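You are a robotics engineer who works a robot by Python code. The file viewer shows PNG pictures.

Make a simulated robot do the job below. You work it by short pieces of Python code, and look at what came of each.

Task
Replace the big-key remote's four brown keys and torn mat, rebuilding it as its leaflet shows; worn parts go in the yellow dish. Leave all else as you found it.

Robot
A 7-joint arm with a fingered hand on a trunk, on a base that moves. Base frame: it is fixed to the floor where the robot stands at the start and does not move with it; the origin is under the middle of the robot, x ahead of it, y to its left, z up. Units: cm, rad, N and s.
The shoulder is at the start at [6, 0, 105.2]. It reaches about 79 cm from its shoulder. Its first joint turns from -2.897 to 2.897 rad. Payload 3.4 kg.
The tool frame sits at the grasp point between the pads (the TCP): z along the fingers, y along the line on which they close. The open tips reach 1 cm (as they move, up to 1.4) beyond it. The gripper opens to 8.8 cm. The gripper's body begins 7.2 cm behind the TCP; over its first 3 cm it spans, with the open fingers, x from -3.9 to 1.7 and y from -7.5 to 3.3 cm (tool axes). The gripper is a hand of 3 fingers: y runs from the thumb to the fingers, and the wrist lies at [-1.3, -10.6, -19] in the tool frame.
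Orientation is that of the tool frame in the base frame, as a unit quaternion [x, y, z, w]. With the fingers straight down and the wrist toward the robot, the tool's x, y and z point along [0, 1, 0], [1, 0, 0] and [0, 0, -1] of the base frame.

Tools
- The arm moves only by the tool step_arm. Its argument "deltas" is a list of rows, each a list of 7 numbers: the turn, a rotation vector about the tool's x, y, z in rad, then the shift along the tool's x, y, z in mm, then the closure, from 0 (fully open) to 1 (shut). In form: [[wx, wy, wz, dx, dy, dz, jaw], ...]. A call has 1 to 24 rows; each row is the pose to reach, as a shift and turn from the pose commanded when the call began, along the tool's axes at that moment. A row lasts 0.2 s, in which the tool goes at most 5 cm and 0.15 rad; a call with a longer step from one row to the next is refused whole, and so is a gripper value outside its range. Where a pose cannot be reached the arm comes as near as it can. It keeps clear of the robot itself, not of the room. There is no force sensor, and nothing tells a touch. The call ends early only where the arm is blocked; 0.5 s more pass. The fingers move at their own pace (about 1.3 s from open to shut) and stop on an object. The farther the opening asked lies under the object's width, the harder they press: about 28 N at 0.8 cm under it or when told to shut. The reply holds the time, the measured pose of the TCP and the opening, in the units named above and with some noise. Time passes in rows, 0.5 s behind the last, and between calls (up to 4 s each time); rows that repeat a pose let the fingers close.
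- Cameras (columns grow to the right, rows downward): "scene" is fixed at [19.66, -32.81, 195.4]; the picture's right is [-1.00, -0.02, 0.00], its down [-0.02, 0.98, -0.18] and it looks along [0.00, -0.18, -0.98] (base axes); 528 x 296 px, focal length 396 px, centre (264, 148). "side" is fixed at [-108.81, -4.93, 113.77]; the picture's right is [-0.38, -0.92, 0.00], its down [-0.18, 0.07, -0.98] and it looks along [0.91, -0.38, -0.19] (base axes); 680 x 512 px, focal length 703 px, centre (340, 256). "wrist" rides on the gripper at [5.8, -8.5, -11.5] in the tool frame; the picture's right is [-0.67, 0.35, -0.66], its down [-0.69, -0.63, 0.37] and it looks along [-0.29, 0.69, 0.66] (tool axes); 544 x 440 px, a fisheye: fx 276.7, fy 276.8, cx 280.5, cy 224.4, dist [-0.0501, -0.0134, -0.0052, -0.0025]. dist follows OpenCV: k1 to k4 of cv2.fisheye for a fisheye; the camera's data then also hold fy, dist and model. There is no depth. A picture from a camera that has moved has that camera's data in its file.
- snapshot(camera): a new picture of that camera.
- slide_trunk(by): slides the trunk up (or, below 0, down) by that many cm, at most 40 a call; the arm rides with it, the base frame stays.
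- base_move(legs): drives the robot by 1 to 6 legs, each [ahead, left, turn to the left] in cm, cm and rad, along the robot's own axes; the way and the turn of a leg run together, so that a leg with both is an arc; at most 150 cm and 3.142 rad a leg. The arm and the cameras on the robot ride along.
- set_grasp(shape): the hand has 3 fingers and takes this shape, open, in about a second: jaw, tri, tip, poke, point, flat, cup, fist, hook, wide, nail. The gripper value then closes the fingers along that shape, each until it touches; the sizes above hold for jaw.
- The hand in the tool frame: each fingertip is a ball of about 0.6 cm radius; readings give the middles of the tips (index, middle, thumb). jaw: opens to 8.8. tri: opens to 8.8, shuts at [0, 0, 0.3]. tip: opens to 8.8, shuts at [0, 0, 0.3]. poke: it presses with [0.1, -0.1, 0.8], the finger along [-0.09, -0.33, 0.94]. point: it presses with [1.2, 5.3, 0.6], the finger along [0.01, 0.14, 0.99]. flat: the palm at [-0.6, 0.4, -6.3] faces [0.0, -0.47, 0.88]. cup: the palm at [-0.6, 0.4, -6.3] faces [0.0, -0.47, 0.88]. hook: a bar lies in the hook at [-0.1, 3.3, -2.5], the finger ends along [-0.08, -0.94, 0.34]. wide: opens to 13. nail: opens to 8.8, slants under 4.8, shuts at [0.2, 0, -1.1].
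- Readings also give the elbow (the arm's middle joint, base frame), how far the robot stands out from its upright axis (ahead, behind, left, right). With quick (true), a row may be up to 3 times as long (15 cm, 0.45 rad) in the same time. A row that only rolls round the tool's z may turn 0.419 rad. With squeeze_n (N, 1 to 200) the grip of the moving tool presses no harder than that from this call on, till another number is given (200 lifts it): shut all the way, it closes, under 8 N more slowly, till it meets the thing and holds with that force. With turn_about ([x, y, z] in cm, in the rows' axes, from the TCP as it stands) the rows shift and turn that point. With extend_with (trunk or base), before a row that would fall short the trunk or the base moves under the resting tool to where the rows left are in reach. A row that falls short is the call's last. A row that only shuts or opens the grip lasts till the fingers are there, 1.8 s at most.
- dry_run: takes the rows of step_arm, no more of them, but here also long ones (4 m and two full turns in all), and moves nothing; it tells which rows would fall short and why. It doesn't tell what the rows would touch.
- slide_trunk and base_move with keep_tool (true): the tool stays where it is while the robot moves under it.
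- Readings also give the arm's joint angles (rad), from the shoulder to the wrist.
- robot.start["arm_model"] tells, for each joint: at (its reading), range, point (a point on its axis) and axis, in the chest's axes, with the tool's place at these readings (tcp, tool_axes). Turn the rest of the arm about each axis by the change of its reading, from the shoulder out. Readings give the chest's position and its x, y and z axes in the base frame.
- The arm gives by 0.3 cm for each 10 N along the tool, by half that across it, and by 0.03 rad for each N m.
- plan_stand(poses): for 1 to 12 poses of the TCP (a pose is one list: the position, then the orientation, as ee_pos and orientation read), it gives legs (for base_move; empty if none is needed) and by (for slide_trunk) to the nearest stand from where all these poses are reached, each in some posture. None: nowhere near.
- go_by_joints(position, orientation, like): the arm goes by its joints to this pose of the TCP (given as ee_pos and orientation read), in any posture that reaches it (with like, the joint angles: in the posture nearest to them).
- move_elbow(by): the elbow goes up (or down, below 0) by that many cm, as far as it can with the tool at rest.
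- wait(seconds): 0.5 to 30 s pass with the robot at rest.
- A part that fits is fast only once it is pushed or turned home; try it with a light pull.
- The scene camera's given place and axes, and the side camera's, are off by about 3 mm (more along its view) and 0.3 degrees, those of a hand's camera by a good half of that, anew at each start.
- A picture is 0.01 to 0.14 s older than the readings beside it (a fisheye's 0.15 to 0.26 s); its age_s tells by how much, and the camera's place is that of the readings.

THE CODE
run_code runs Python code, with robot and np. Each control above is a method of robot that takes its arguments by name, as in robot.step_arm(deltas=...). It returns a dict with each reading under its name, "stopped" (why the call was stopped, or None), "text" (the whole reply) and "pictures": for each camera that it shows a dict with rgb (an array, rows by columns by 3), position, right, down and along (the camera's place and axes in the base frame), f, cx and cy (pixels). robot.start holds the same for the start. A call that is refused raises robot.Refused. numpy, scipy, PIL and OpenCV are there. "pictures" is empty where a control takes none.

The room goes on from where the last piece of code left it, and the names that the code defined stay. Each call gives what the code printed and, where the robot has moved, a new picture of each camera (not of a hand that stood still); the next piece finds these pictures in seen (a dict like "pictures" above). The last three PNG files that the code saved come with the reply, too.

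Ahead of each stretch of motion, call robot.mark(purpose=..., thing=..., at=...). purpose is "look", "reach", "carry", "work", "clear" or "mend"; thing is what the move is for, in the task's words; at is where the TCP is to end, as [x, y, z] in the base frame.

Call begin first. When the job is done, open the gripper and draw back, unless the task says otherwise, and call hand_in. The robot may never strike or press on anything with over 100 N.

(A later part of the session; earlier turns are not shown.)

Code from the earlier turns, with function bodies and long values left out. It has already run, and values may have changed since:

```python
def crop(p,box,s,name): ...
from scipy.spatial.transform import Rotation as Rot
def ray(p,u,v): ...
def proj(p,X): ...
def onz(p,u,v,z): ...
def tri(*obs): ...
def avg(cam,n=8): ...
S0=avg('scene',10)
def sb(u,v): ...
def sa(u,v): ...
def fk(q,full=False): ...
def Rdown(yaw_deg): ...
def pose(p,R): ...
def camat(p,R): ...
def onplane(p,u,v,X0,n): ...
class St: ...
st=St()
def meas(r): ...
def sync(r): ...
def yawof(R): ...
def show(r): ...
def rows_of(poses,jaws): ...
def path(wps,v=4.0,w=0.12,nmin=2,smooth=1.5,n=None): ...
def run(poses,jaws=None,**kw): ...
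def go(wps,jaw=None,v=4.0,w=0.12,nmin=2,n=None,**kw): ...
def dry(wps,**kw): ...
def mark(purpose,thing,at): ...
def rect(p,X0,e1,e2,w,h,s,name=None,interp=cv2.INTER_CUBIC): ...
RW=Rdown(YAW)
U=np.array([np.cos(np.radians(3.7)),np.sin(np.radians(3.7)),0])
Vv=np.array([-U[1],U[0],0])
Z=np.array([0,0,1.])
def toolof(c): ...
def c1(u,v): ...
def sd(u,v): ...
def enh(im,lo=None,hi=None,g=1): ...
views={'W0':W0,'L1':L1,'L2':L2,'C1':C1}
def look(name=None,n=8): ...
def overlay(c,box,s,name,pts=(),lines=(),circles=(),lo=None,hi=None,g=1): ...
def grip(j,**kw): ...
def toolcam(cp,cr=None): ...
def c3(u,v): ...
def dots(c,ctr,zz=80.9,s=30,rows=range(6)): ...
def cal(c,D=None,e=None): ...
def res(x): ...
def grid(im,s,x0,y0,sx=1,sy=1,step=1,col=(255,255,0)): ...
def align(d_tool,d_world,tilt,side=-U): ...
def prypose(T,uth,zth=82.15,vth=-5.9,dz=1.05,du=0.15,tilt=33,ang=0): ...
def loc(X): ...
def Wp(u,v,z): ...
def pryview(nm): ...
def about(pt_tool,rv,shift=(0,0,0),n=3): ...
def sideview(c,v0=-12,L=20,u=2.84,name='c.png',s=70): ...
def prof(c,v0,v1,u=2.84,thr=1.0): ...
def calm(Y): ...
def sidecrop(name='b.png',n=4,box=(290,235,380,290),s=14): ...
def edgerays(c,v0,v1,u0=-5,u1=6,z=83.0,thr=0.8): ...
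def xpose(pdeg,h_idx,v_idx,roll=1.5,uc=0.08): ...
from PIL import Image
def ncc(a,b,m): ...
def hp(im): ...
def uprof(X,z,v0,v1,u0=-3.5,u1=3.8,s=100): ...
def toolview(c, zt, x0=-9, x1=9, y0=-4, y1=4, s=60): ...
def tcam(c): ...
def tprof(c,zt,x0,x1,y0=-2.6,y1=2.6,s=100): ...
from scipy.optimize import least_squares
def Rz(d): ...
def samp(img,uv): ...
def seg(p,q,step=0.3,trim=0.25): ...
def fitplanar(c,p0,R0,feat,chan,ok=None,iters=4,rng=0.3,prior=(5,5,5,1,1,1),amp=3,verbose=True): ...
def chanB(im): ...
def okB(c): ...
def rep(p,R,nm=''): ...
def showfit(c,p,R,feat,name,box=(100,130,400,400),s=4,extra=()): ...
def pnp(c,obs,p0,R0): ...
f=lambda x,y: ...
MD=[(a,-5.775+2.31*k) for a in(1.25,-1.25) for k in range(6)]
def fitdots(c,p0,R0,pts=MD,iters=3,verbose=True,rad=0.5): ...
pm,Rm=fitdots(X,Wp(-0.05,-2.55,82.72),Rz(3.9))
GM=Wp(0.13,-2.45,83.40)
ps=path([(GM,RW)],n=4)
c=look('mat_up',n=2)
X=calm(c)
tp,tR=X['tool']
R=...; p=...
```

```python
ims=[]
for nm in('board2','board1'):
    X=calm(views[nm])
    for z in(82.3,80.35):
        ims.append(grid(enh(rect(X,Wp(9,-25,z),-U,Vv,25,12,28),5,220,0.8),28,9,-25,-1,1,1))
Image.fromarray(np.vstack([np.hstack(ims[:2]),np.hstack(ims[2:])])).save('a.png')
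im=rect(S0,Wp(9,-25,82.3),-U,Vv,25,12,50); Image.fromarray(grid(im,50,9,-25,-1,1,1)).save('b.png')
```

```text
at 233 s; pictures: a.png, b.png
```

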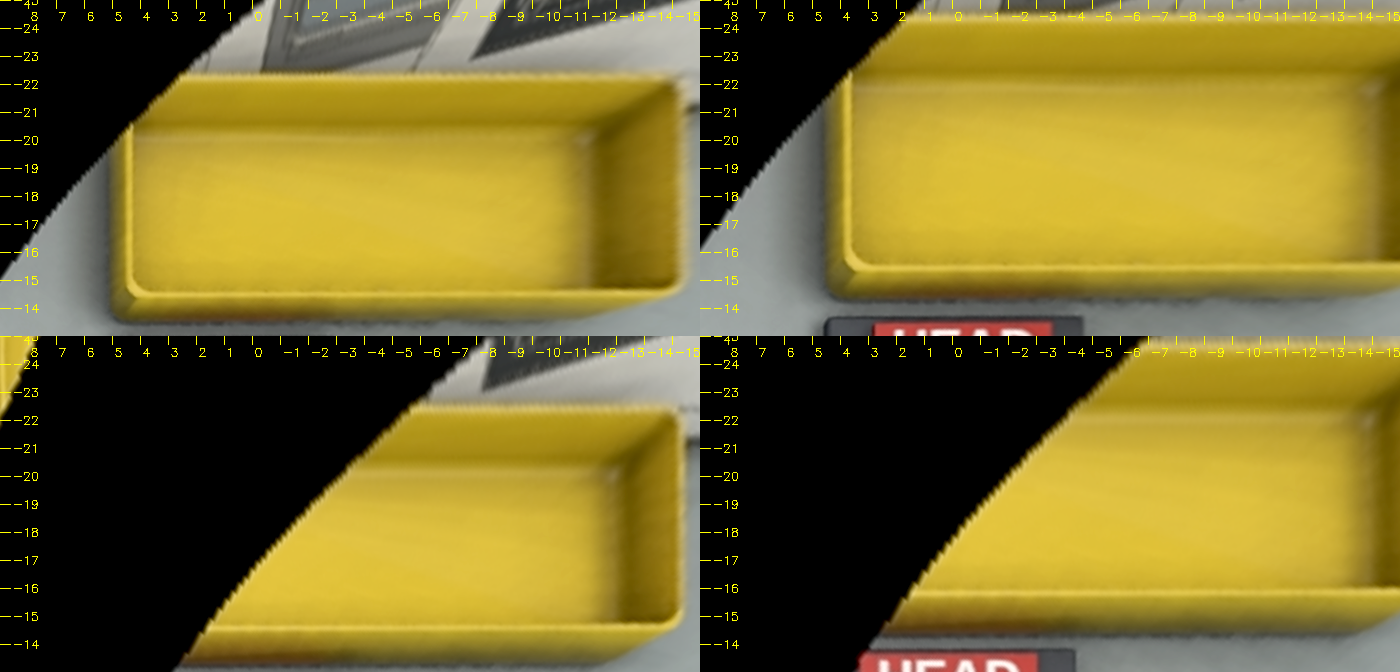

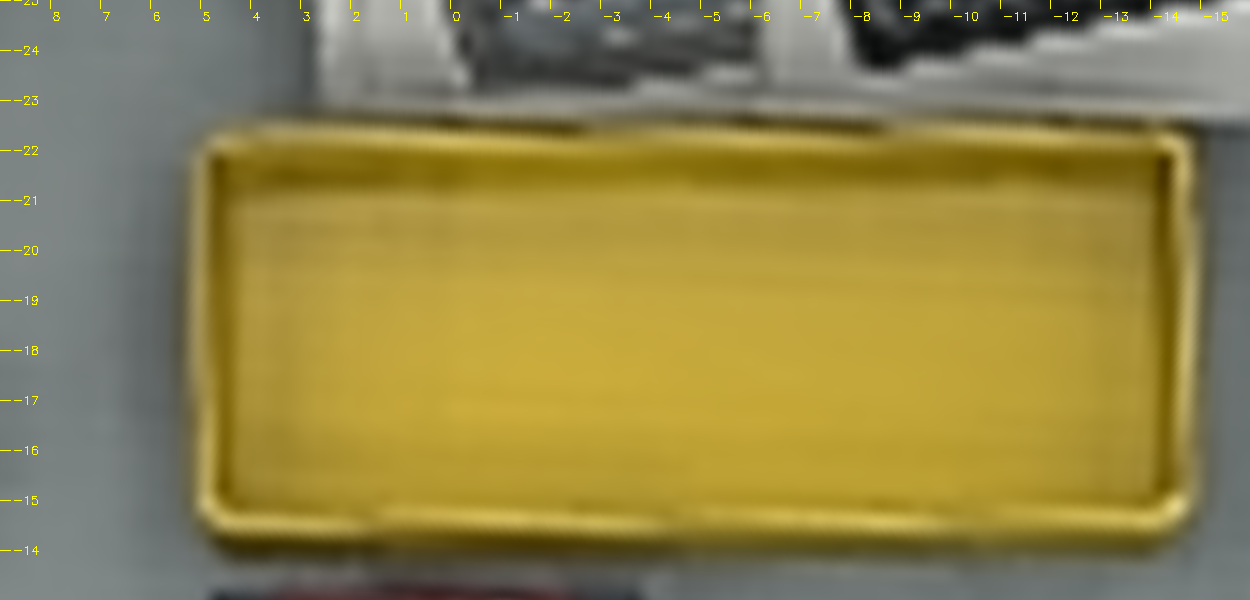

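```python
RD=Rdown(273.7)
PD=Wp(-7.0,-18.45,82.35)
mark('carry','torn mat',PD)
go([(Wp(-0.6,-4.5,86.4),Rdown(195)),(Wp(-6.6,-17.6,85.6),Rdown(268)),(PD+1.6*Z,RD),(PD,RD)],v=2.2,w=0.13)
c=look('mat_dish0',n=1)
mark('clear','torn mat',PD)
grip(0.51,squeeze_n=20)
c=look('mat_dish',n=6)
Image.fromarray(enh(c['rgbf'],5,180,0.8)).resize((1088,880),Image.LANCZOS).save('a.png')
Sd=sidecrop('b.png',n=3,box=(350,235,470,300),s=11)
```

```text
t 236.8 p [ 19.69 -74.65  82.39] err [ 0.001 -0.079  0.04 ] rerr [-0.002 -0.002  0.005] yaw -86.6 w 0.0 stop None q [0.126, 0.675, 0.133, 1.796, -0.997, 0.051, 0.909] chest [16.55, -17.19, 105.21]
cam-tool [ 19.57  -74.597  82.389] err [-0.119 -0.026  0.039] rot [-0.003 -0.005  0.004] tips [[0.52, 0.1, 0.29], [-0.92, 0.18, 0.34], [-0.06, -0.57, 0.35]]
t 238.2 p [ 19.54 -74.59  82.5 ] err [-0.149 -0.019  0.15 ] rerr [-0.002 -0.002  0.005] yaw -86.6 w 4.29 stop None q [0.124, 0.674, 0.131, 1.798, -0.995, 0.051, 0.911] chest [16.55, -17.17, 105.21]
cam-tool [ 19.583 -74.586  82.565] err [-0.106 -0.015  0.215] rot [-0.004 -0.004  0.005] tips [[0.57, 2.76, 0.33], [-0.93, 2.86, 0.29], [0.02, -2.71, 0.27]]
at 246 s; pictures: scene, wrist, side, a.png, b.png
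```

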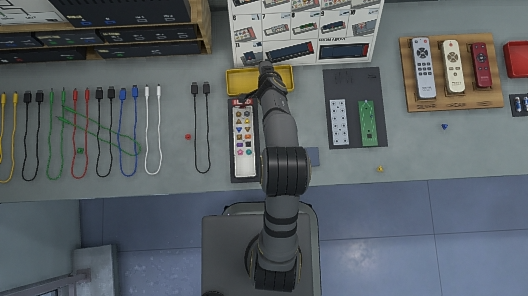

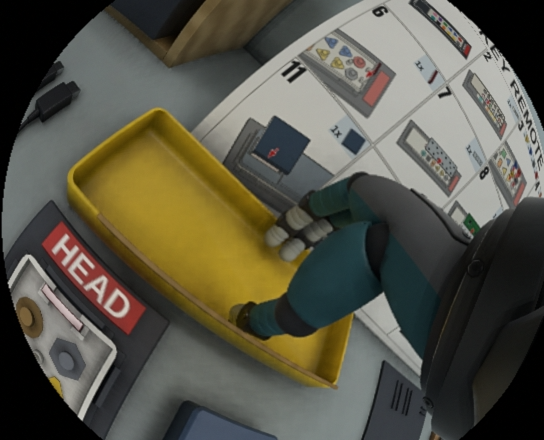

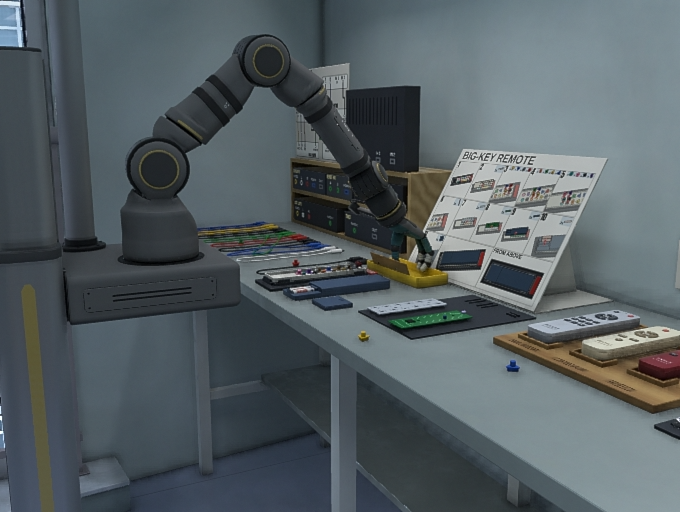

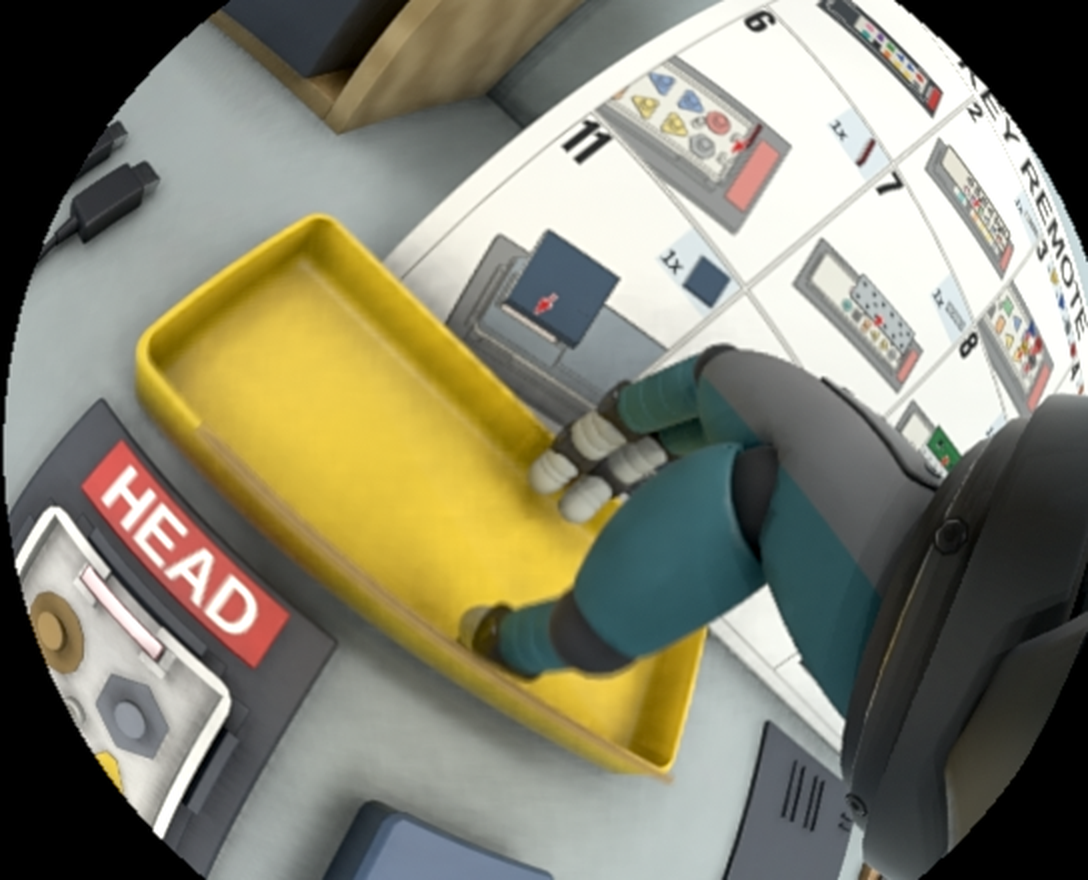

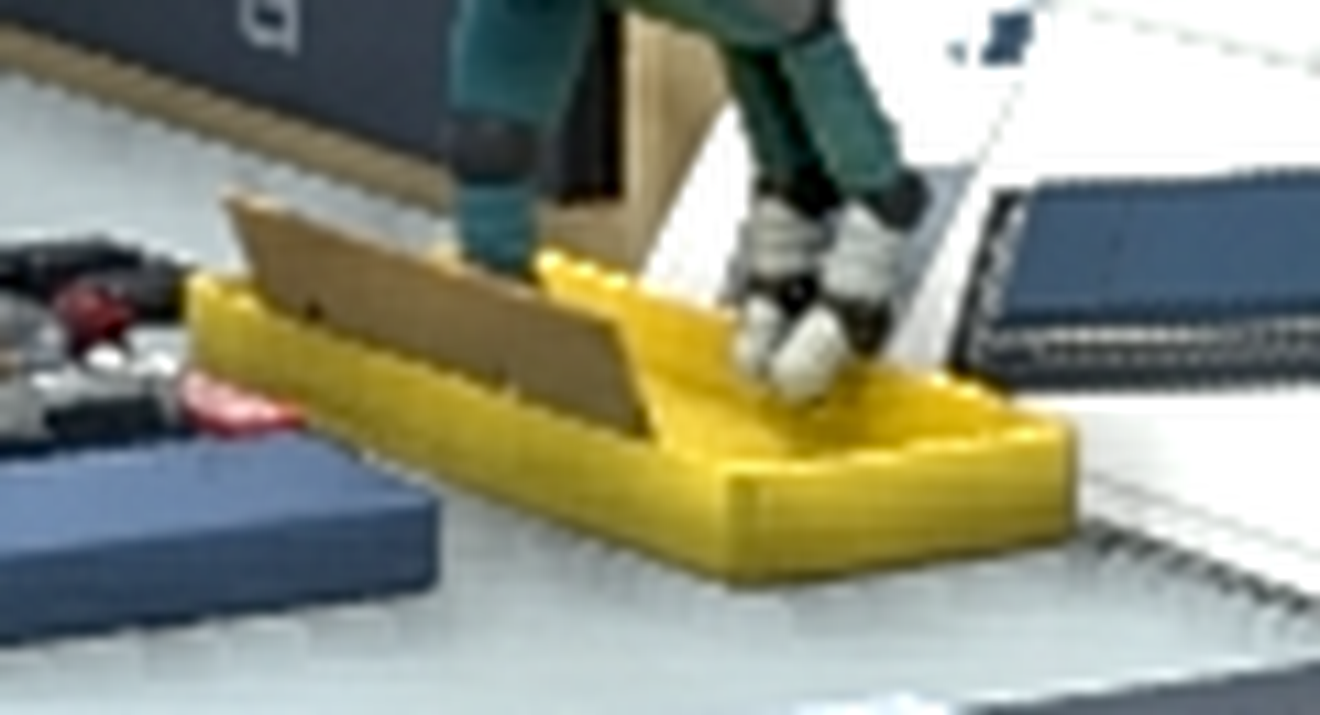

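```python
c0=views['mat_dish0']
Image.fromarray(enh(c0['rgbf'],5,180,0.8)).resize((1088,880),Image.LANCZOS).save('a.png')
X=calm(views['mat_dish']); print(loc(X['position']))
im=rect(X,Wp(9,-25,82.3),-U,Vv,27,14,48); Image.fromarray(grid(enh(im,5,220,0.8),48,9,-25,-1,1,1)).save('b.png')
im=rect(X,Wp(4.0,-11.5,81.8),Vv,-U,8,8,120); Image.fromarray(grid(enh(im,5,200,0.8),120,-11.5,4.0,1,-1,1)).save('c.png')
```

```text
[-1.326 -9.866 94.239]
at 246 s; pictures: a.png, b.png, c.png
```

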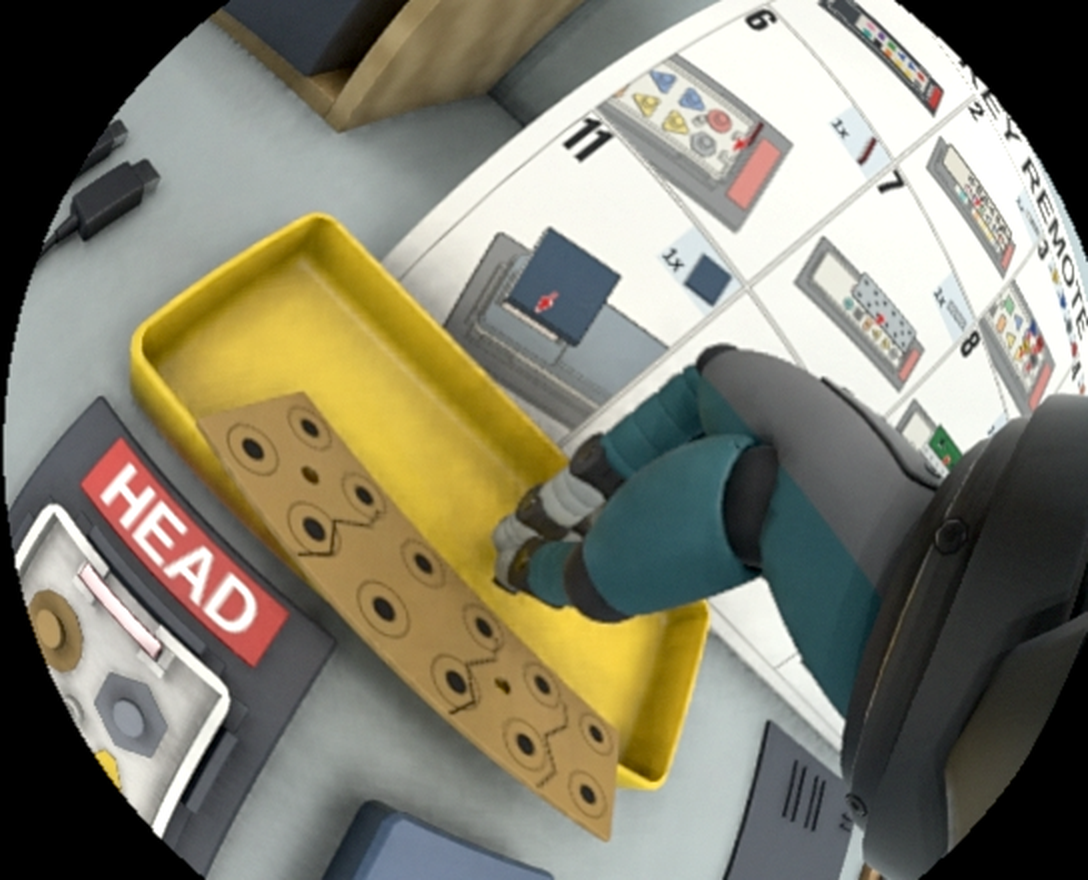

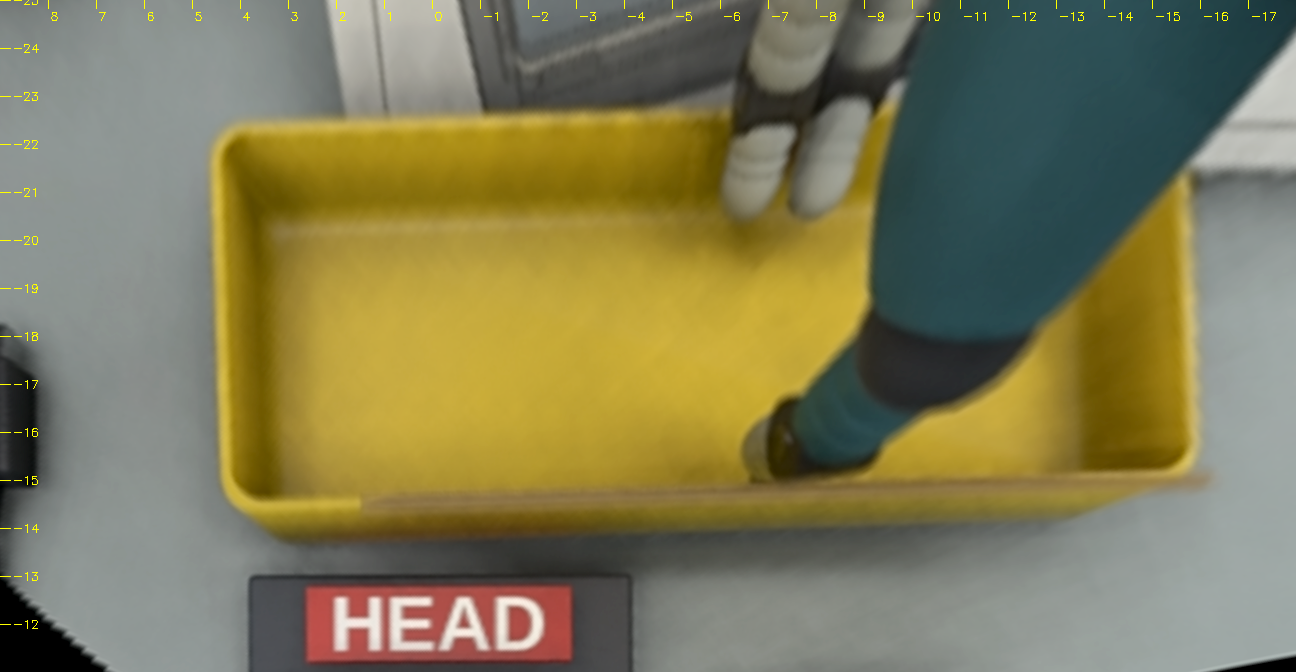

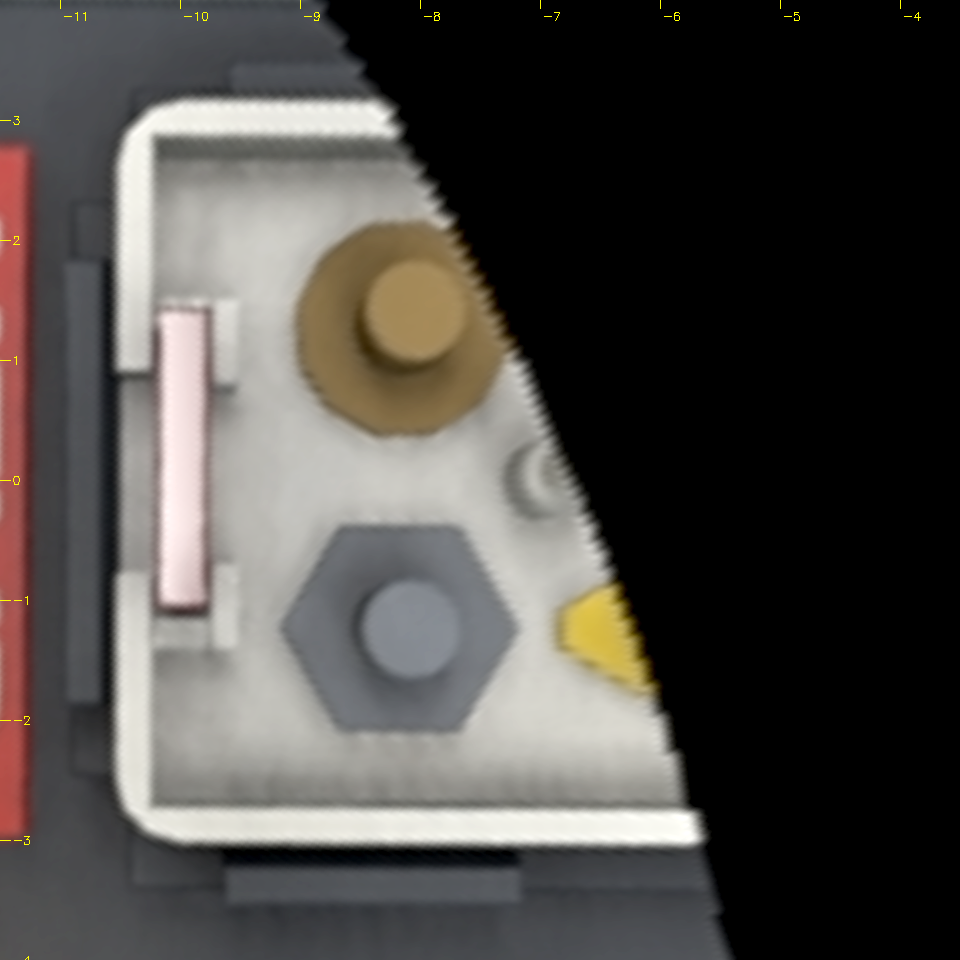

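```python
P2=Wp(-6.2,-15.2,86.2)
mark('mend','torn mat',P2)
go([(Wp(-7.0,-18.7,84.2),RD),(Wp(-6.8,-18.0,86.1),RD),(P2,RD)],v=1.2)
c=look('mat_dish2',n=6); X=calm(c)
Image.fromarray(enh(c['rgbf'],5,180,0.8)).resize((1088,880),Image.LANCZOS).save('a.png')
Sd=sidecrop('b.png',n=3,box=(350,235,470,300),s=11)
im=rect(X,Wp(4.0,-11.5,81.8),Vv,-U,12,8,110); Image.fromarray(grid(enh(im,5,200,0.8),110,-11.5,4.0,1,-1,1)).save('c.png')
```

```text
t 249.0 p [ 20.29 -71.37  86.17] err [ 0.012 -0.094 -0.03 ] rerr [-0.002 -0.002  0.005] yaw -86.6 w 4.4 stop None q [0.183, 0.489, 0.209, 1.963, -0.97, 0.084, 0.892] chest [16.56, -17.18, 105.21]
cam-tool [ 20.191 -71.357  86.034] err [-0.087 -0.081 -0.166] rot [-0.001 -0.004  0.003] tips [[0.57, 2.76, 0.33], [-0.83, 2.81, 0.39], [0.03, -2.82, 0.25]]
at 250 s; pictures: scene, wrist, side, a.png, b.png, c.png
```

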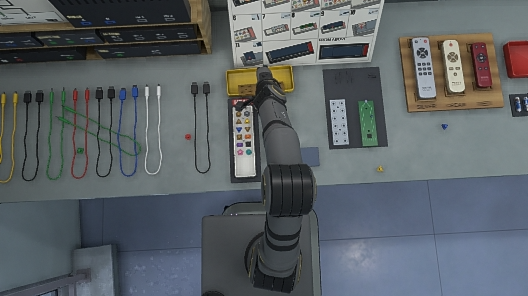

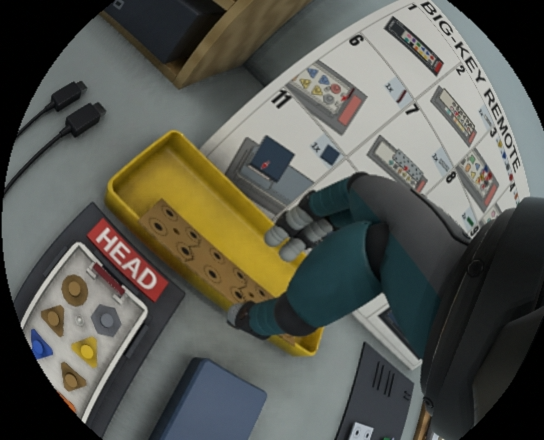

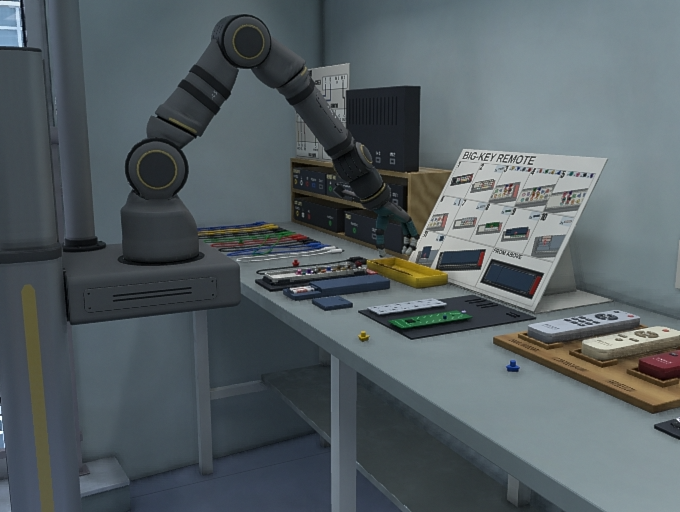

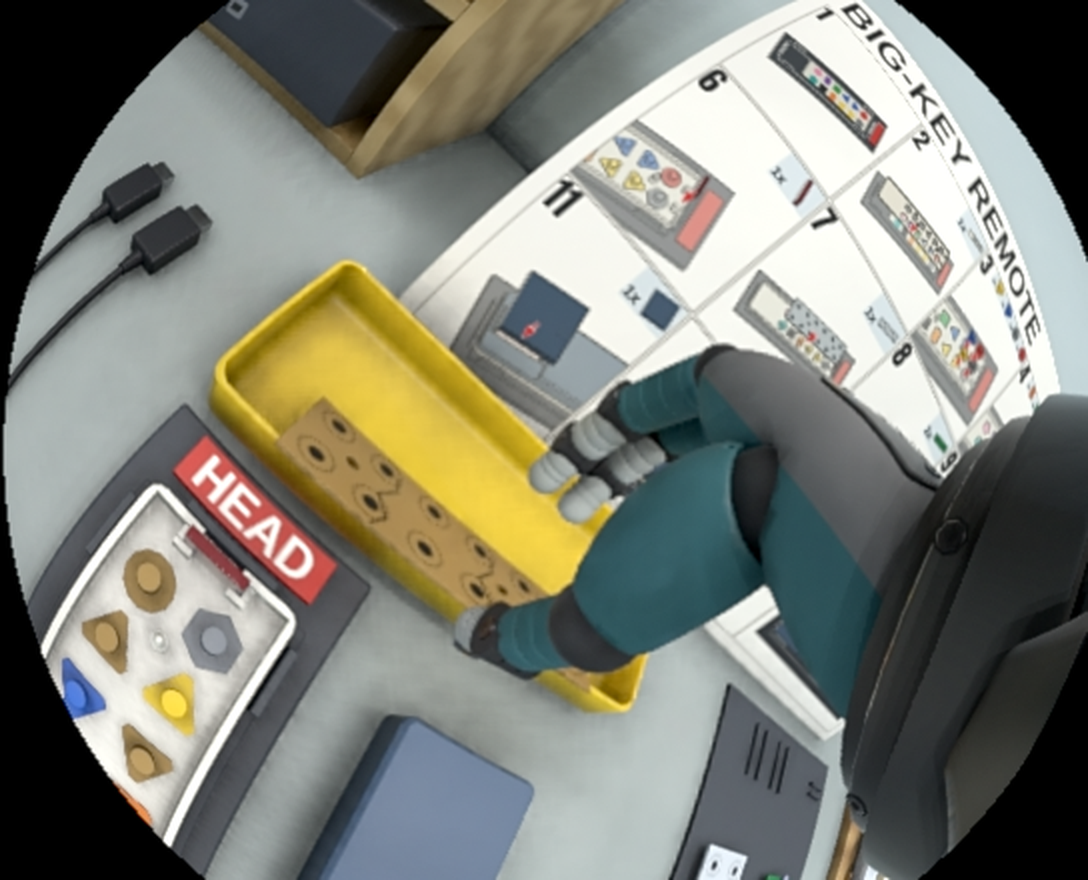

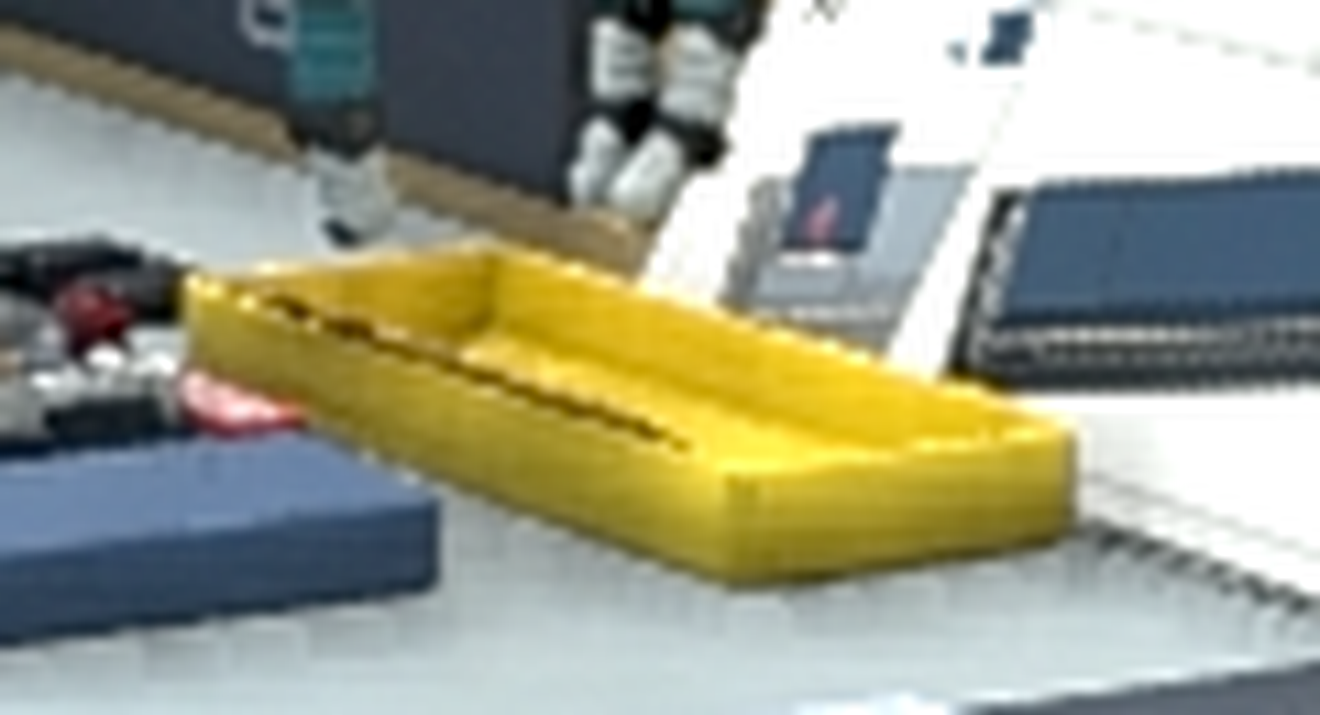

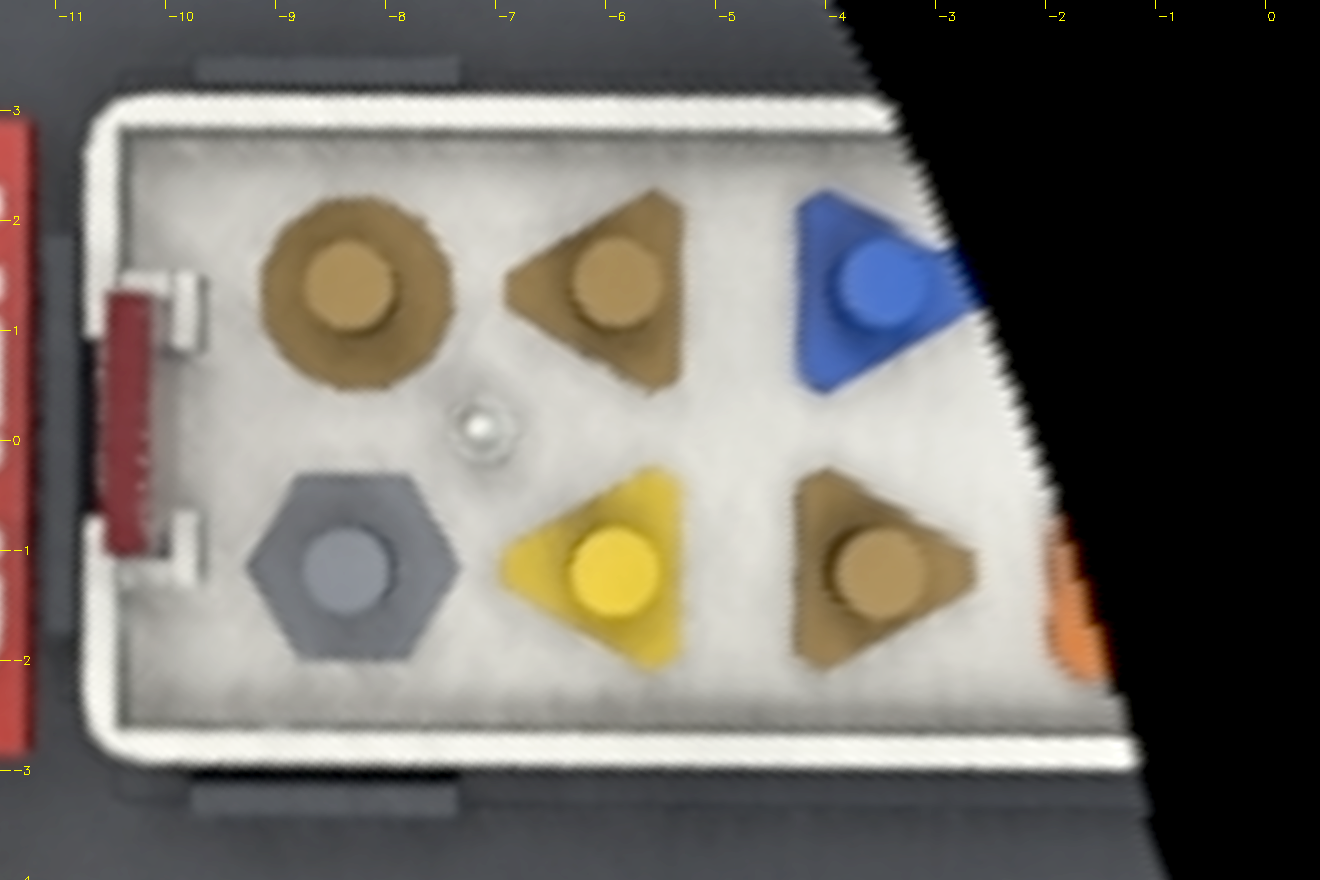

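```python
f2=lambda x,y:np.array([(x+.5)/2-.5,(y+.5)/2-.5])
R0=Rz(93.7)@Rot.from_euler('y',-26,degrees=True).as_matrix()
p,R=pnp(X,[((1.25,-5.775,0),f2(317,453)),((-1.25,-5.775,0),f2(339,427)),((1.25,-3.465,0),f2(371,502)),((-1.25,-3.465,0),f2(387,470)),((1.25,-1.155,0),f2(425,548)),((-1.25,-1.155,0),f2(434,511)),((1.25,1.155,0),f2(478,590)),((-1.25,1.155,0),f2(480,550)),((-1.25,3.465,0),f2(523,585))],Wp(-6,-17,81.5),R0)
rep(p,R); print(loc(p))
for a in(2.25,-2.25): print([loc(p+R@[a,b,0]).round(2).tolist() for b in(-6.9,0,6.9)])
im=rect(X,Wp(9,-25,82.3),-U,Vv,27,14,48); Image.fromarray(grid(enh(im,5,220,0.8),48,9,-25,-1,1,1)).save('b.png')
```

```text
pnp rms 0.19
 p [ 20.7  -72.28  81.8 ] yaw 96.38 pitch(tail up) -0.46 roll(+u down) -32.26
[ -5.846 -16.229  81.795]
[[0.95, -14.01, 83.05], [-5.94, -14.33, 83.0], [-12.84, -14.65, 82.94]]
[[1.14, -17.81, 80.65], [-5.75, -18.13, 80.59], [-12.64, -18.45, 80.54]]
at 250 s; pictures: b.png
```

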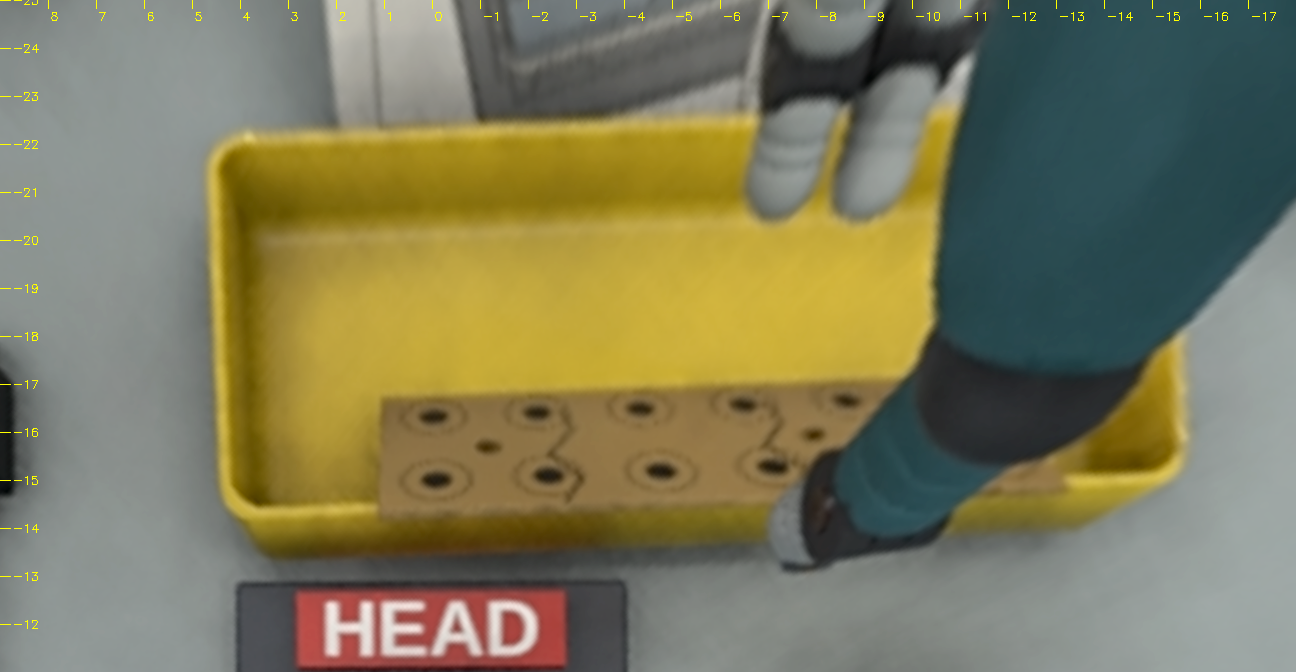

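```python
pts=[(-6.0,-15.5,84.6,0.51),(-6.0,-15.7,83.75,0.51),(-6.0,-16.0,83.62,0.60),(-6.0,-16.3,83.6,0.70),(-6.0,-16.7,83.55,0.78),(-6.0,-17.2,83.2,0.80),(-6.0,-17.8,82.65,0.80),(-6.0,-18.3,82.2,0.80),(-6.0,-18.6,81.95,0.80)]
mark('mend','torn mat',Wp(*pts[-1][:3]))
run([(Wp(*q[:3]),RD) for q in pts],[q[3] for q in pts],squeeze_n=10)
P3=Wp(-3.2,-9.0,87.0)
mark('reach','brown triangular key',P3)
go([(Wp(-5.9,-18.3,84.6),RD),(Wp(-5.0,-15,86.8),RD),(P3,RD)],v=2.5)
r=robot.set_grasp(shape='tip'); st.jaw=0; show(r); print(r['fingertips'])
c=look('keys1',n=8); X=calm(c)
Image.fromarray(enh(c['rgbf'],5,180,0.8)).resize((1088,880),Image.LANCZOS).save('a.png')
Sd=sidecrop('b.png',n=4,box=(310,200,450,300),s=9)
im=rect(X,Wp(4.0,-11.5,81.8),Vv,-U,18,8,80); Image.fromarray(grid(enh(im,5,200,0.8),80,-11.5,4.0,1,-1,1)).save('c.png')
```

```text
t 252.4 p [ 20.7  -74.67  81.75] err [ 0.003 -0.014 -0.2  ] rerr [-0.002 -0.002  0.005] yaw -86.6 w 1.7 stop None q [0.047, 0.686, 0.068, 1.791, -0.983, 0.033, 0.942] chest [16.56, -17.2, 105.2]
t 254.6 p [ 22.95 -64.82  86.95] err [ 0.079  0.075 -0.05 ] rerr [-0.002 -0.     0.003] yaw -86.4 w 1.82 stop None q [-0.445, 0.307, -0.368, 2.236, -1.012, -0.052, 1.133] chest [16.57, -17.17, 105.23]
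t 255.5 p [ 22.96 -64.82  86.93] err [ 0.089  0.075 -0.07 ] rerr [0.    0.    0.003] yaw -86.4 w 8.03 stop None q [-0.442, 0.307, -0.365, 2.236, -1.016, -0.051, 1.136] chest [16.57, -17.17, 105.23]
[[-0.02, 4.71, 0.34], [-0.78, -0.4, -3.62], [0.05, -4.87, 0.14]]
cam-tool [ 22.767 -64.728  86.823] err [-0.104  0.167 -0.177] rot [-0.001 -0.003  0.003] tips [[-0.02, 4.71, 0.34], [-0.78, -0.4, -3.62], [0.05, -4.87, 0.14]]
at 265 s; pictures: scene, wrist, side, a.png, b.png, c.png
```

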